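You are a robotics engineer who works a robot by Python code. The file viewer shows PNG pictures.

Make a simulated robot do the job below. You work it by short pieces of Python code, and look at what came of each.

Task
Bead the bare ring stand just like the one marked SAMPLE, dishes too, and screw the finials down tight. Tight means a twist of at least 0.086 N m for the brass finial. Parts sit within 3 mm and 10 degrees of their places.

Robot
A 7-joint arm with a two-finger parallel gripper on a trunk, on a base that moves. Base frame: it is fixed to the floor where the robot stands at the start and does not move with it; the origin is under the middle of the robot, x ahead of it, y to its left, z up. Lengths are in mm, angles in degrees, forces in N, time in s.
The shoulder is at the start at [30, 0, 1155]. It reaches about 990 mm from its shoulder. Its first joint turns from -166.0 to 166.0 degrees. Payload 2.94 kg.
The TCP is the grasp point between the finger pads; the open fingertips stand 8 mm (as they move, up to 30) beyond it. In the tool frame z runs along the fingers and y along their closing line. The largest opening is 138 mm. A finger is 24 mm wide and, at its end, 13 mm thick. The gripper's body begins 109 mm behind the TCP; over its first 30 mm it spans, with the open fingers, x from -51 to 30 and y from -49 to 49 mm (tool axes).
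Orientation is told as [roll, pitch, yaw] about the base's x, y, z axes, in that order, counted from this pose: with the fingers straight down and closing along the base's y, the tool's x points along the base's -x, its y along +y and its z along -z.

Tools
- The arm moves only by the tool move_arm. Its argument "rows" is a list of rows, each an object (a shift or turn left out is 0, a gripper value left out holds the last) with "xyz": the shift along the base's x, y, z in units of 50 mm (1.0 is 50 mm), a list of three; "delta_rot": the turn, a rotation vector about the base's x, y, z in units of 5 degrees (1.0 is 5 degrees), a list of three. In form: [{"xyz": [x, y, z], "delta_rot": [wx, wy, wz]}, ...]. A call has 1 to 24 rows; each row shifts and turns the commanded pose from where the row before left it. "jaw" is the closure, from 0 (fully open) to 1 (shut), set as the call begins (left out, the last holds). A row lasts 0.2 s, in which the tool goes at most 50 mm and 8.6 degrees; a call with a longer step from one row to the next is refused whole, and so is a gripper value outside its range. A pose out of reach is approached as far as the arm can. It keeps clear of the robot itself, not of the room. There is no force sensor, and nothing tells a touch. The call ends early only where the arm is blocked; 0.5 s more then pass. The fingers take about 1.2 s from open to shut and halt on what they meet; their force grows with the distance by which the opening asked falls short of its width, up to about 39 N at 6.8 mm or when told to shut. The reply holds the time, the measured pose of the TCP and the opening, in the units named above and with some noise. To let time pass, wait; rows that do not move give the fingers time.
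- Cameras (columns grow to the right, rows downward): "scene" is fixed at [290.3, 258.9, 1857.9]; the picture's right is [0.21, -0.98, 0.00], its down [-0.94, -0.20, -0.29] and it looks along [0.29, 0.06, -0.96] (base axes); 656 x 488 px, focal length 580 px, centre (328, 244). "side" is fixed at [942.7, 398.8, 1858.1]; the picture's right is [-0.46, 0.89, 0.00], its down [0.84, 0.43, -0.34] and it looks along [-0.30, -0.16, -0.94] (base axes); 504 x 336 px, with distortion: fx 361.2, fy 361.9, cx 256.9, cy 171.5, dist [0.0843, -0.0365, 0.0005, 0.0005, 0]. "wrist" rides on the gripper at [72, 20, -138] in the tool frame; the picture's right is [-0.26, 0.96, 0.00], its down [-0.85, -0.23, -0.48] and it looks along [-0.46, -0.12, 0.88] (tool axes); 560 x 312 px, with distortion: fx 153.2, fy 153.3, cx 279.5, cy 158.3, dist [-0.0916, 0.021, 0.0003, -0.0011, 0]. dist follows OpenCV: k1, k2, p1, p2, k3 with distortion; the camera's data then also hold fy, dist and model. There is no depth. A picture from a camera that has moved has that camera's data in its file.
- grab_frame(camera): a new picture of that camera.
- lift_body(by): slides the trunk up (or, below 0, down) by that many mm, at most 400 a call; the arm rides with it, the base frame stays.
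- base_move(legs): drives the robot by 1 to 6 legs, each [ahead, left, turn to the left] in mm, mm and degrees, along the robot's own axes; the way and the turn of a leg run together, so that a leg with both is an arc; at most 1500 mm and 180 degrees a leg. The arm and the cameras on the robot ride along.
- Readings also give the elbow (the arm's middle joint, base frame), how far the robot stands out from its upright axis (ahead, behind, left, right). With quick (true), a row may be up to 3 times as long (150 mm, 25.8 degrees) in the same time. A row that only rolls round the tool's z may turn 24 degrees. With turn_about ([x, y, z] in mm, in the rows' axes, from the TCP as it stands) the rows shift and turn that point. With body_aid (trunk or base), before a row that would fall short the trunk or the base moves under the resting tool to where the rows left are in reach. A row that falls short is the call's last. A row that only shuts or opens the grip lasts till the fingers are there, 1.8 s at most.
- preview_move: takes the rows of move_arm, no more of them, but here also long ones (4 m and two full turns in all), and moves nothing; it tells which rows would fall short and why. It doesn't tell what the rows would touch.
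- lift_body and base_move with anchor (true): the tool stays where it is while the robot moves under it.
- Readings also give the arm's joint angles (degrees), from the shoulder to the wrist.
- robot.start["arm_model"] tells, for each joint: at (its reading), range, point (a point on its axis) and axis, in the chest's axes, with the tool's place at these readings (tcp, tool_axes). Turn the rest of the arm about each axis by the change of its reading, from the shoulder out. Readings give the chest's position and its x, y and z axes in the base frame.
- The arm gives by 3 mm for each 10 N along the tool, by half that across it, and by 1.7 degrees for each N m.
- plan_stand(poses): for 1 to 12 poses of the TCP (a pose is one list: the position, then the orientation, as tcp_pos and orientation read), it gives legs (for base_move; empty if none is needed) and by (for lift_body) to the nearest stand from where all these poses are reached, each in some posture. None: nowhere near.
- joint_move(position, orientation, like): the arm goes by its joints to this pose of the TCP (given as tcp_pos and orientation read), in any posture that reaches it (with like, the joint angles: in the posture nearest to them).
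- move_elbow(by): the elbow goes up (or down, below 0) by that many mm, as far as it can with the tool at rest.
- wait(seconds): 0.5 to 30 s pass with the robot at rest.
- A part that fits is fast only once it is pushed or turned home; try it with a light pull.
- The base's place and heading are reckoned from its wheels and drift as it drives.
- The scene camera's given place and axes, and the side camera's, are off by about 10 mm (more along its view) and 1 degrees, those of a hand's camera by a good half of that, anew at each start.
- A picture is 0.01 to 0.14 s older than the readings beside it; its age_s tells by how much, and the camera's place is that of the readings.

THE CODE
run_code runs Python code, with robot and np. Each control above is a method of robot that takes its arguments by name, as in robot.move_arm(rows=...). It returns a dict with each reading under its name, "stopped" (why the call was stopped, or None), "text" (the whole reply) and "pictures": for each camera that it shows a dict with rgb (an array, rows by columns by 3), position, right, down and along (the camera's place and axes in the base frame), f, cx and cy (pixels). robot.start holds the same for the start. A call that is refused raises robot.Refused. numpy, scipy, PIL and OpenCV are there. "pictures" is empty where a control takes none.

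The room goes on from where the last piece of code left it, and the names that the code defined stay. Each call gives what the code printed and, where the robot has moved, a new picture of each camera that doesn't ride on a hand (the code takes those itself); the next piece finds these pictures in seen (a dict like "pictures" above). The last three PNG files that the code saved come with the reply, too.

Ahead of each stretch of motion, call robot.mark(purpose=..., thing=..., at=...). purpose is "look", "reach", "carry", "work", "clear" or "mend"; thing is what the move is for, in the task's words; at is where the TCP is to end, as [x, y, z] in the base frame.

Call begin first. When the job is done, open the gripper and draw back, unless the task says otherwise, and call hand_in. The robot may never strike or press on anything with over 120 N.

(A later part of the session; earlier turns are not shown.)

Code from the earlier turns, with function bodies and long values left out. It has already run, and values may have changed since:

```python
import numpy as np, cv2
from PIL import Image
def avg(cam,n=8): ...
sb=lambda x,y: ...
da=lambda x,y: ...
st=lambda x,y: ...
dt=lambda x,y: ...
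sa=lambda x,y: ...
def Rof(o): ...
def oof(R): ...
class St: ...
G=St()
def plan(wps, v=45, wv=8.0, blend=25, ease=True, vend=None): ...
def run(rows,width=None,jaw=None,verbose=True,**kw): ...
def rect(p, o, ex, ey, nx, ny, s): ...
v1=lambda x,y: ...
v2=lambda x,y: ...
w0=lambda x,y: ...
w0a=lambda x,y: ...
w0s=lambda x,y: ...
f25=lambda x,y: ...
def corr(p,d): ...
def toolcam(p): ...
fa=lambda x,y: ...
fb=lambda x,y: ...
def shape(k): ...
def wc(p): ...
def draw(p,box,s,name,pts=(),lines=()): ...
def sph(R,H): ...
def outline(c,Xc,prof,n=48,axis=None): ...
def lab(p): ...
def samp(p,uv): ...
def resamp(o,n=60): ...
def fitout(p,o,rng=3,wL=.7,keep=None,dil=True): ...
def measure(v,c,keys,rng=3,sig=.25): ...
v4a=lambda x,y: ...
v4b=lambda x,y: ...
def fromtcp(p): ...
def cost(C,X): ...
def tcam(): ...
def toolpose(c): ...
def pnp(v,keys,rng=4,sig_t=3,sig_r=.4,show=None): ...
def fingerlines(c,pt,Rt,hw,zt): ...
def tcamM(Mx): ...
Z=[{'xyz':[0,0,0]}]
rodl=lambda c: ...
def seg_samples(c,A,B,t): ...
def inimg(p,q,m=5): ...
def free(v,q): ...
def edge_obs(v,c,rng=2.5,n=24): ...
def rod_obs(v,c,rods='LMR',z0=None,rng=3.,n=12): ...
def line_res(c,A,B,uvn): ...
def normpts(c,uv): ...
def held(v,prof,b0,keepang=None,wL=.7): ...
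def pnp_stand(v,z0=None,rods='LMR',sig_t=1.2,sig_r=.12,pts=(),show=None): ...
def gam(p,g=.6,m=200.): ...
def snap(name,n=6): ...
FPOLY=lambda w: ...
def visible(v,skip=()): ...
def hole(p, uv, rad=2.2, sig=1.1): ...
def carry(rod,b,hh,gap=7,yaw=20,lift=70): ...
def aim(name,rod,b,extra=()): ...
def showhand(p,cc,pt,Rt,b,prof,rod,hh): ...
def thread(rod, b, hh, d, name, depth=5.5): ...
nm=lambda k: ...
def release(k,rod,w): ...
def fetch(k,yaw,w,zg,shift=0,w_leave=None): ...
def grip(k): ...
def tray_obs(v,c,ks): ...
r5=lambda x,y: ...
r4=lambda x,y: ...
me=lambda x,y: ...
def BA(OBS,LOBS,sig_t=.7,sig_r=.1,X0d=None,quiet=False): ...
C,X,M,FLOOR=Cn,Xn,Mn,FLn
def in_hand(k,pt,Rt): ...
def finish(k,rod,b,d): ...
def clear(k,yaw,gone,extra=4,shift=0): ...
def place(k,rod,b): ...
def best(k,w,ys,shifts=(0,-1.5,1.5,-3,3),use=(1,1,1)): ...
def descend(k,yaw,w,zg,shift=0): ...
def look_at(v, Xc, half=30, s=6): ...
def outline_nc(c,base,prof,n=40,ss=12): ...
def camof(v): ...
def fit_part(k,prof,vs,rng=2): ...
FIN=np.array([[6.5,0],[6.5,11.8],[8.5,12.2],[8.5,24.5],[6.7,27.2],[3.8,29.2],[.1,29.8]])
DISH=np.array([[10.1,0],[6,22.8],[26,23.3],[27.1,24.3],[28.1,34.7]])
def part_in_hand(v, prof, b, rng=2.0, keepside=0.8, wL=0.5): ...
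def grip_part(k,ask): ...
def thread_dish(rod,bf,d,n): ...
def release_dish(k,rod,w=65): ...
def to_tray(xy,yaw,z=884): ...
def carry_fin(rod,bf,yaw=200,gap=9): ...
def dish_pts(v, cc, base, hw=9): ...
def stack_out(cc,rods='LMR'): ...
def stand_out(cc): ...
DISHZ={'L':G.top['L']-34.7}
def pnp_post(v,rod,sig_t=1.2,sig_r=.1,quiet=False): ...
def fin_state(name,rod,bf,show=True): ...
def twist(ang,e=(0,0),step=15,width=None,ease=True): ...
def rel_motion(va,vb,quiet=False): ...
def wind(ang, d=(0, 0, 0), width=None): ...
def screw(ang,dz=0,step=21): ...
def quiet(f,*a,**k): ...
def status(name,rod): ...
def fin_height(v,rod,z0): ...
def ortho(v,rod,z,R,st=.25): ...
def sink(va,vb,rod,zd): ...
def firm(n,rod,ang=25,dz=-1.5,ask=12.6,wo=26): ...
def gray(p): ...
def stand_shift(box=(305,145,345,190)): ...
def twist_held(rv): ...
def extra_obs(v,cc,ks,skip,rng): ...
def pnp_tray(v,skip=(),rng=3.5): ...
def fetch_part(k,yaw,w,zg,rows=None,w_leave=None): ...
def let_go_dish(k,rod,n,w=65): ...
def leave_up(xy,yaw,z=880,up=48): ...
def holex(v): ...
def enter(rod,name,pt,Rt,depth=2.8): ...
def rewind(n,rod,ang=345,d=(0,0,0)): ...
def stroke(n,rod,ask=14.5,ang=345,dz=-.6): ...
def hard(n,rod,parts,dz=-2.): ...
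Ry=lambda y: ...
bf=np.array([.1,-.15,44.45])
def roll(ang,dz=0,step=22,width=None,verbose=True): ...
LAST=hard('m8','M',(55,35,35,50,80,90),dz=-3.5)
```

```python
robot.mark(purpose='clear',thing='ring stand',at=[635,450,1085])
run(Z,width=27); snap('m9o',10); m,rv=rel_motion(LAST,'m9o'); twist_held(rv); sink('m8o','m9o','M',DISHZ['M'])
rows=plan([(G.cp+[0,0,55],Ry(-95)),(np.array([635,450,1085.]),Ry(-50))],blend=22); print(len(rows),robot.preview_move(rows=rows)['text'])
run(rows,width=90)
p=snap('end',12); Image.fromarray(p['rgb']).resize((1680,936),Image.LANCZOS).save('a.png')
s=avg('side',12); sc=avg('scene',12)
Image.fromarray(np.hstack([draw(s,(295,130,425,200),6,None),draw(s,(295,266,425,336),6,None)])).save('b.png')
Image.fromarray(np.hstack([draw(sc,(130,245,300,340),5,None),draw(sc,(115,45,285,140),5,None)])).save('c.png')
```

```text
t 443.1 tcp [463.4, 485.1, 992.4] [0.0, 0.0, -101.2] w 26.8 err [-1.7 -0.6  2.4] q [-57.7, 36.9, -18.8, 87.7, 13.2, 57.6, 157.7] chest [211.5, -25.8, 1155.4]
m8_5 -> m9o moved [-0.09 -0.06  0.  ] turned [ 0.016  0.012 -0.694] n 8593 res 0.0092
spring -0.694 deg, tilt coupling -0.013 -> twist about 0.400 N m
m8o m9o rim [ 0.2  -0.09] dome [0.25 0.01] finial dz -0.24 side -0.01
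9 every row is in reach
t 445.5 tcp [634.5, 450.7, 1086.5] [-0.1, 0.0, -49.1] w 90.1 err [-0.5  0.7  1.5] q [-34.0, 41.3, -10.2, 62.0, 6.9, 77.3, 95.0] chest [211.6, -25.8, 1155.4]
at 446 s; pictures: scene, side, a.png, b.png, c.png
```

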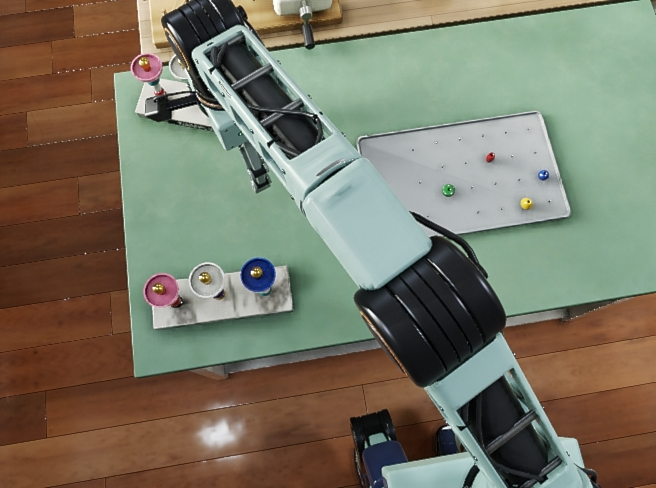

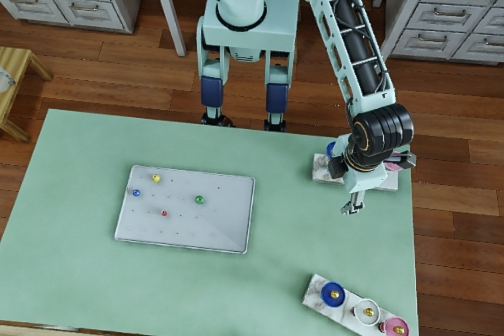

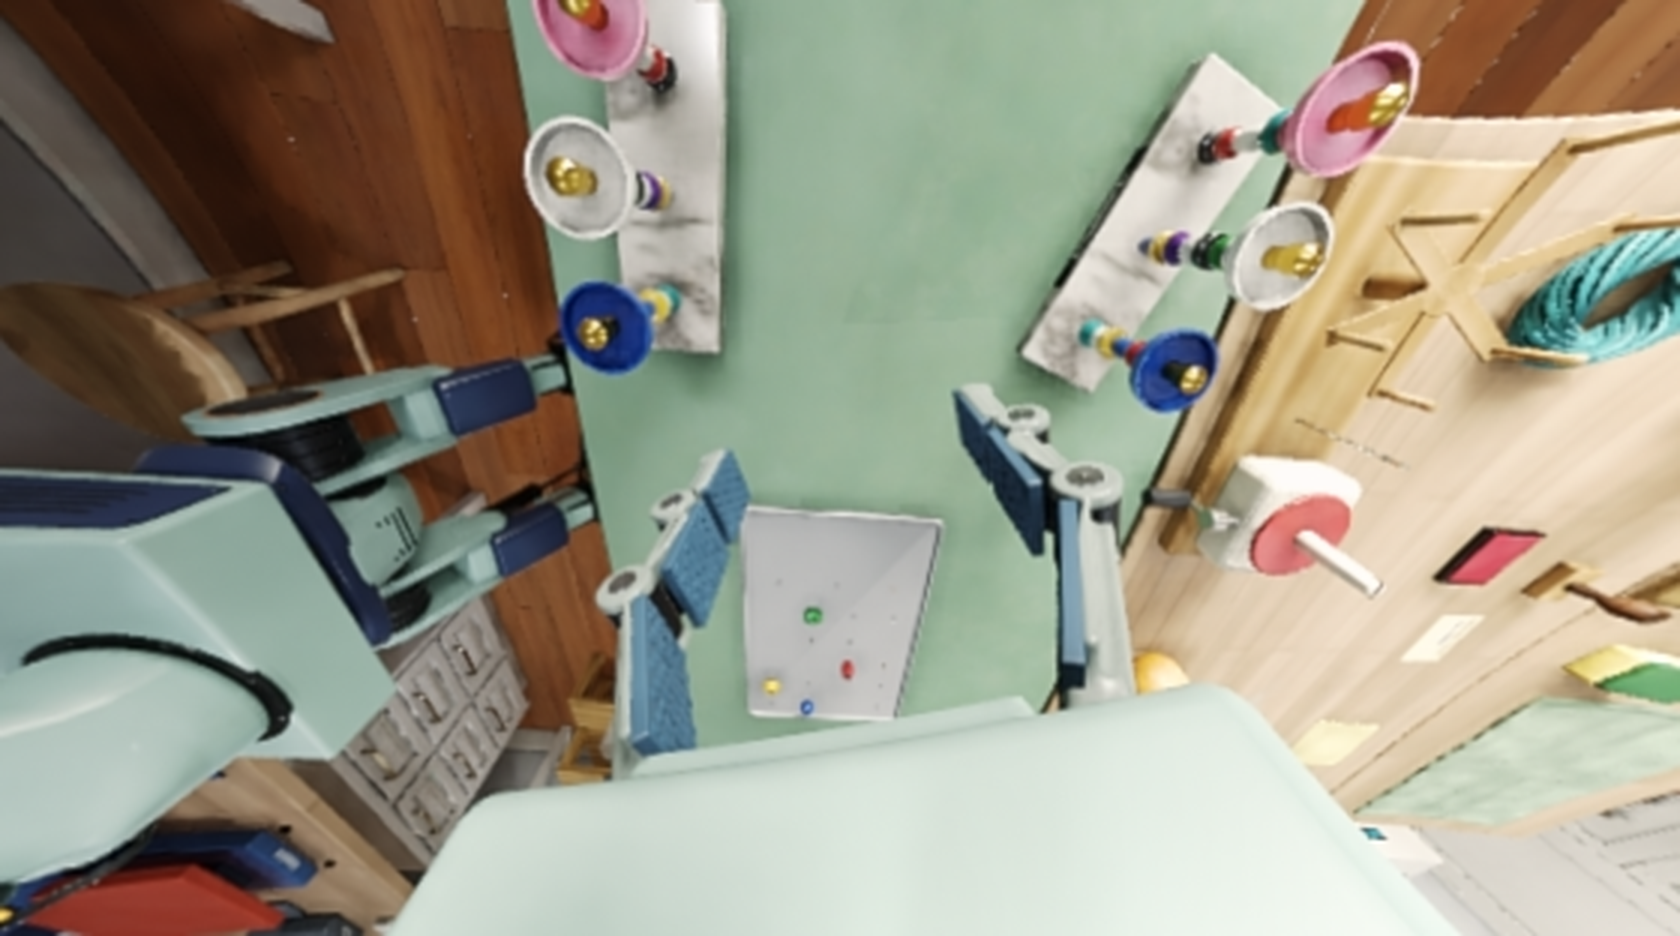

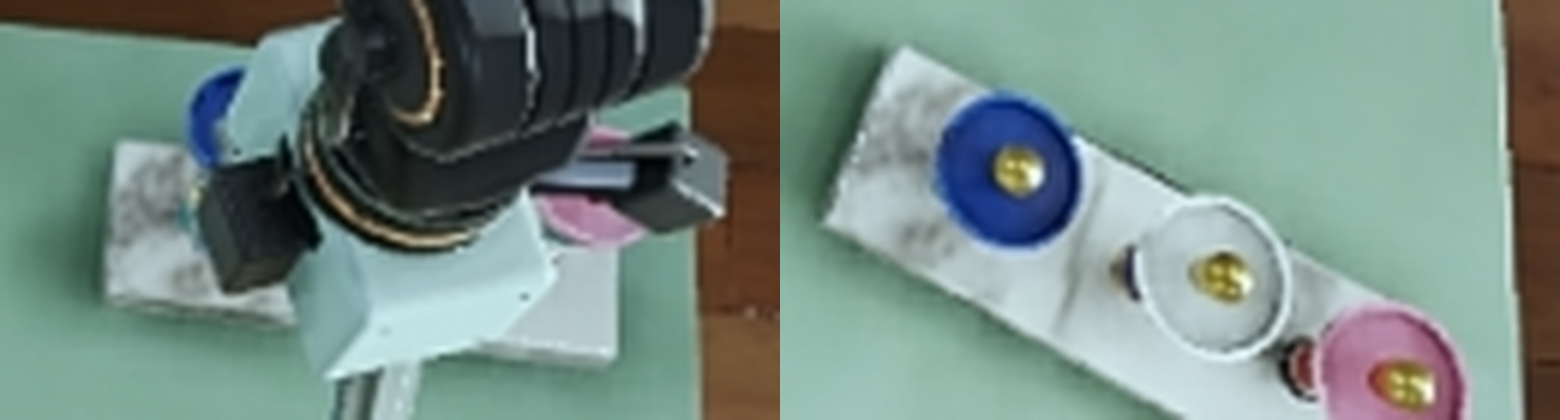

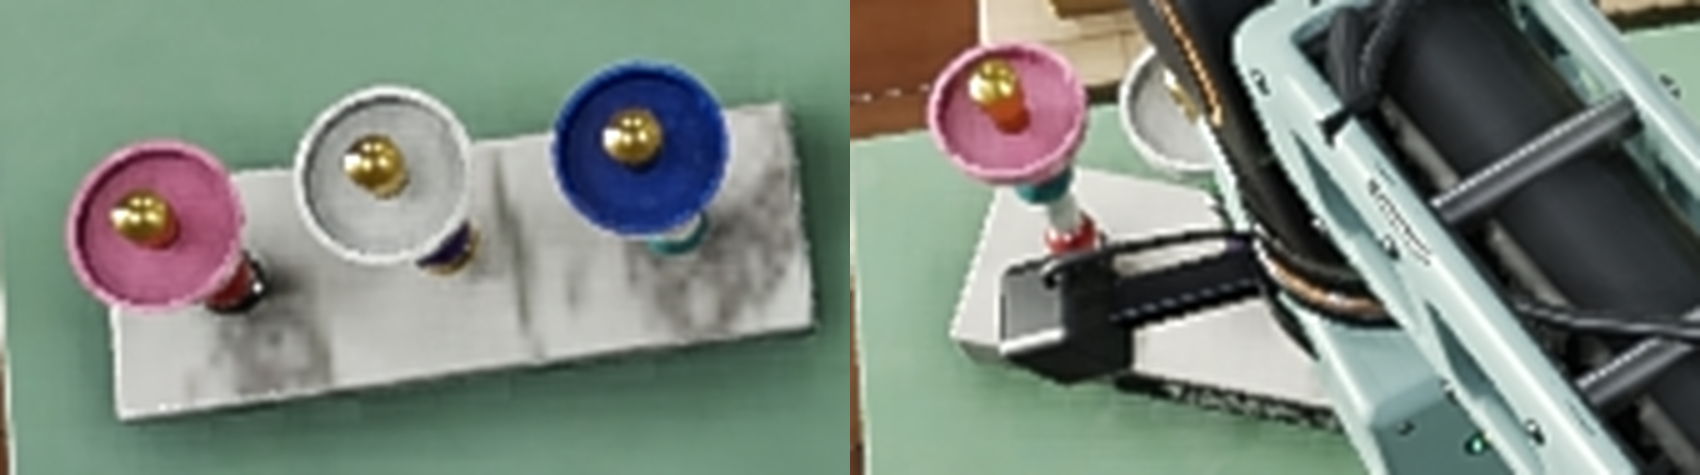

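```python
p=G.views['end']
draw(gam(p,.8,245),(330,5,480,145),8,'a.png')
cc,pt,Rt=pnp_post('end','R')
L=[outline_nc(cc,np.r_[X['rod%s_top'%r][:2],DISHZ[r]],DISH) for r in 'LMR']+[outline_nc(cc,np.r_[X['rod%s_top'%r][:2],DISHZ[r]+25.7],FIN) for r in 'LMR']
draw(gam(p,.8,245),(160,0,260,135),8,'b.png',[],L)
im=[draw(gam(G.views['k8_2'],.75,240),(300,70,440,190),5,None),draw(gam(G.views['t17e'],.75,240),(190,90,330,210),5,None)]
Image.fromarray(np.hstack(im)).save('c.png')
```

```text
end vis [ 634.62  450.69 1085.68] [ -0.08   0.02 -49.12] vis-cmd [-0.38  0.69  0.68] dyaw 0.88 rms 0.19 15 dish res [[0.1, 0.1]]
at 446 s; pictures: a.png, b.png, c.png
```

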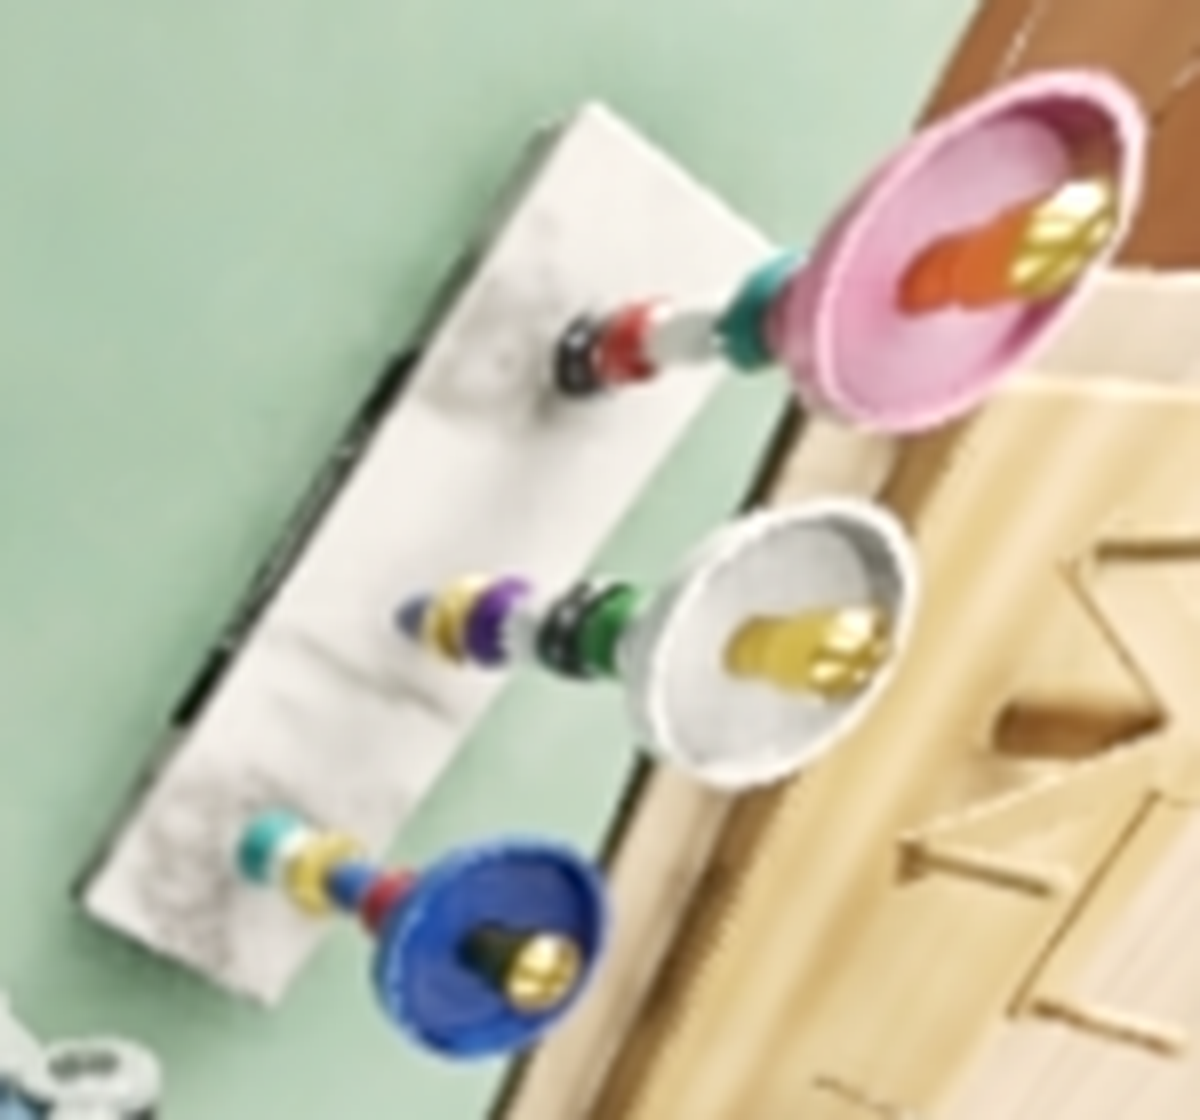

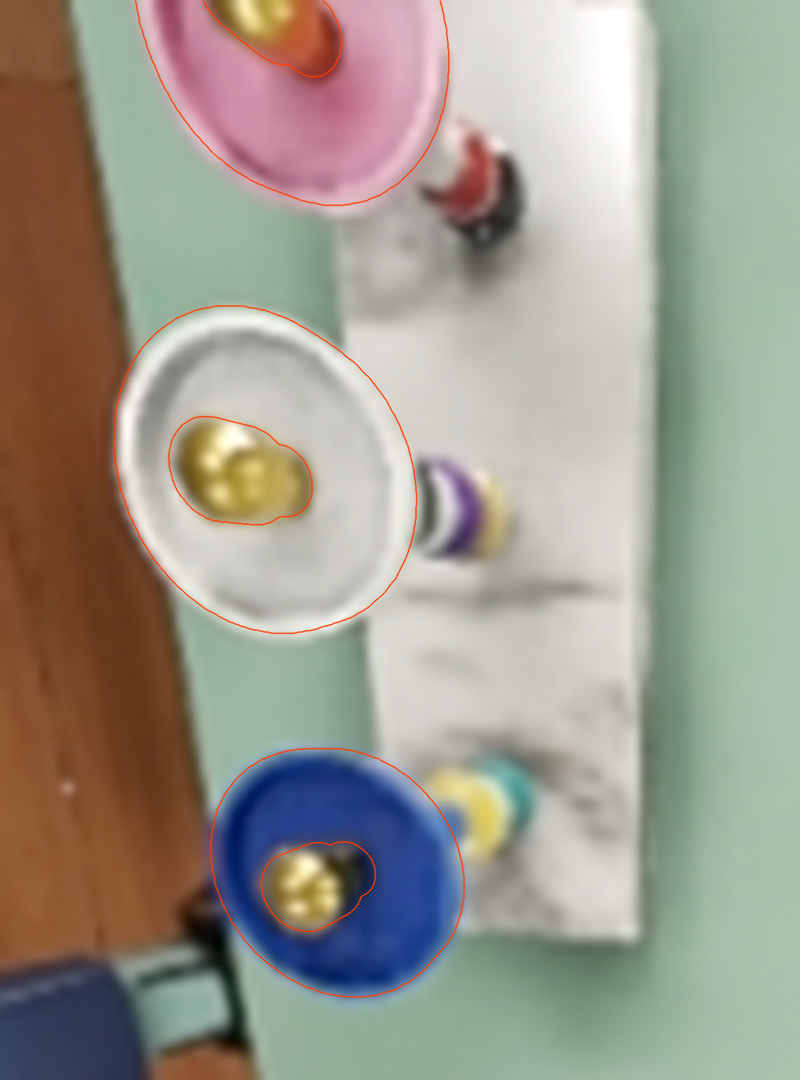

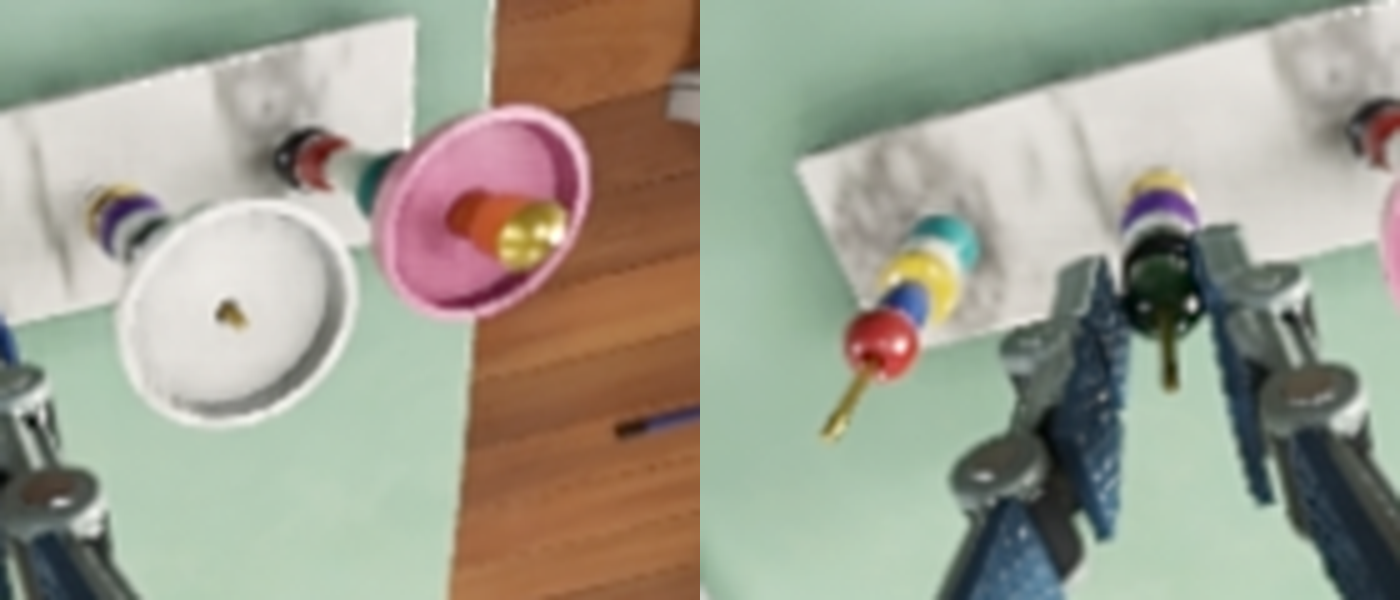

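Request:
hand_in()

```text
Handed in.
```

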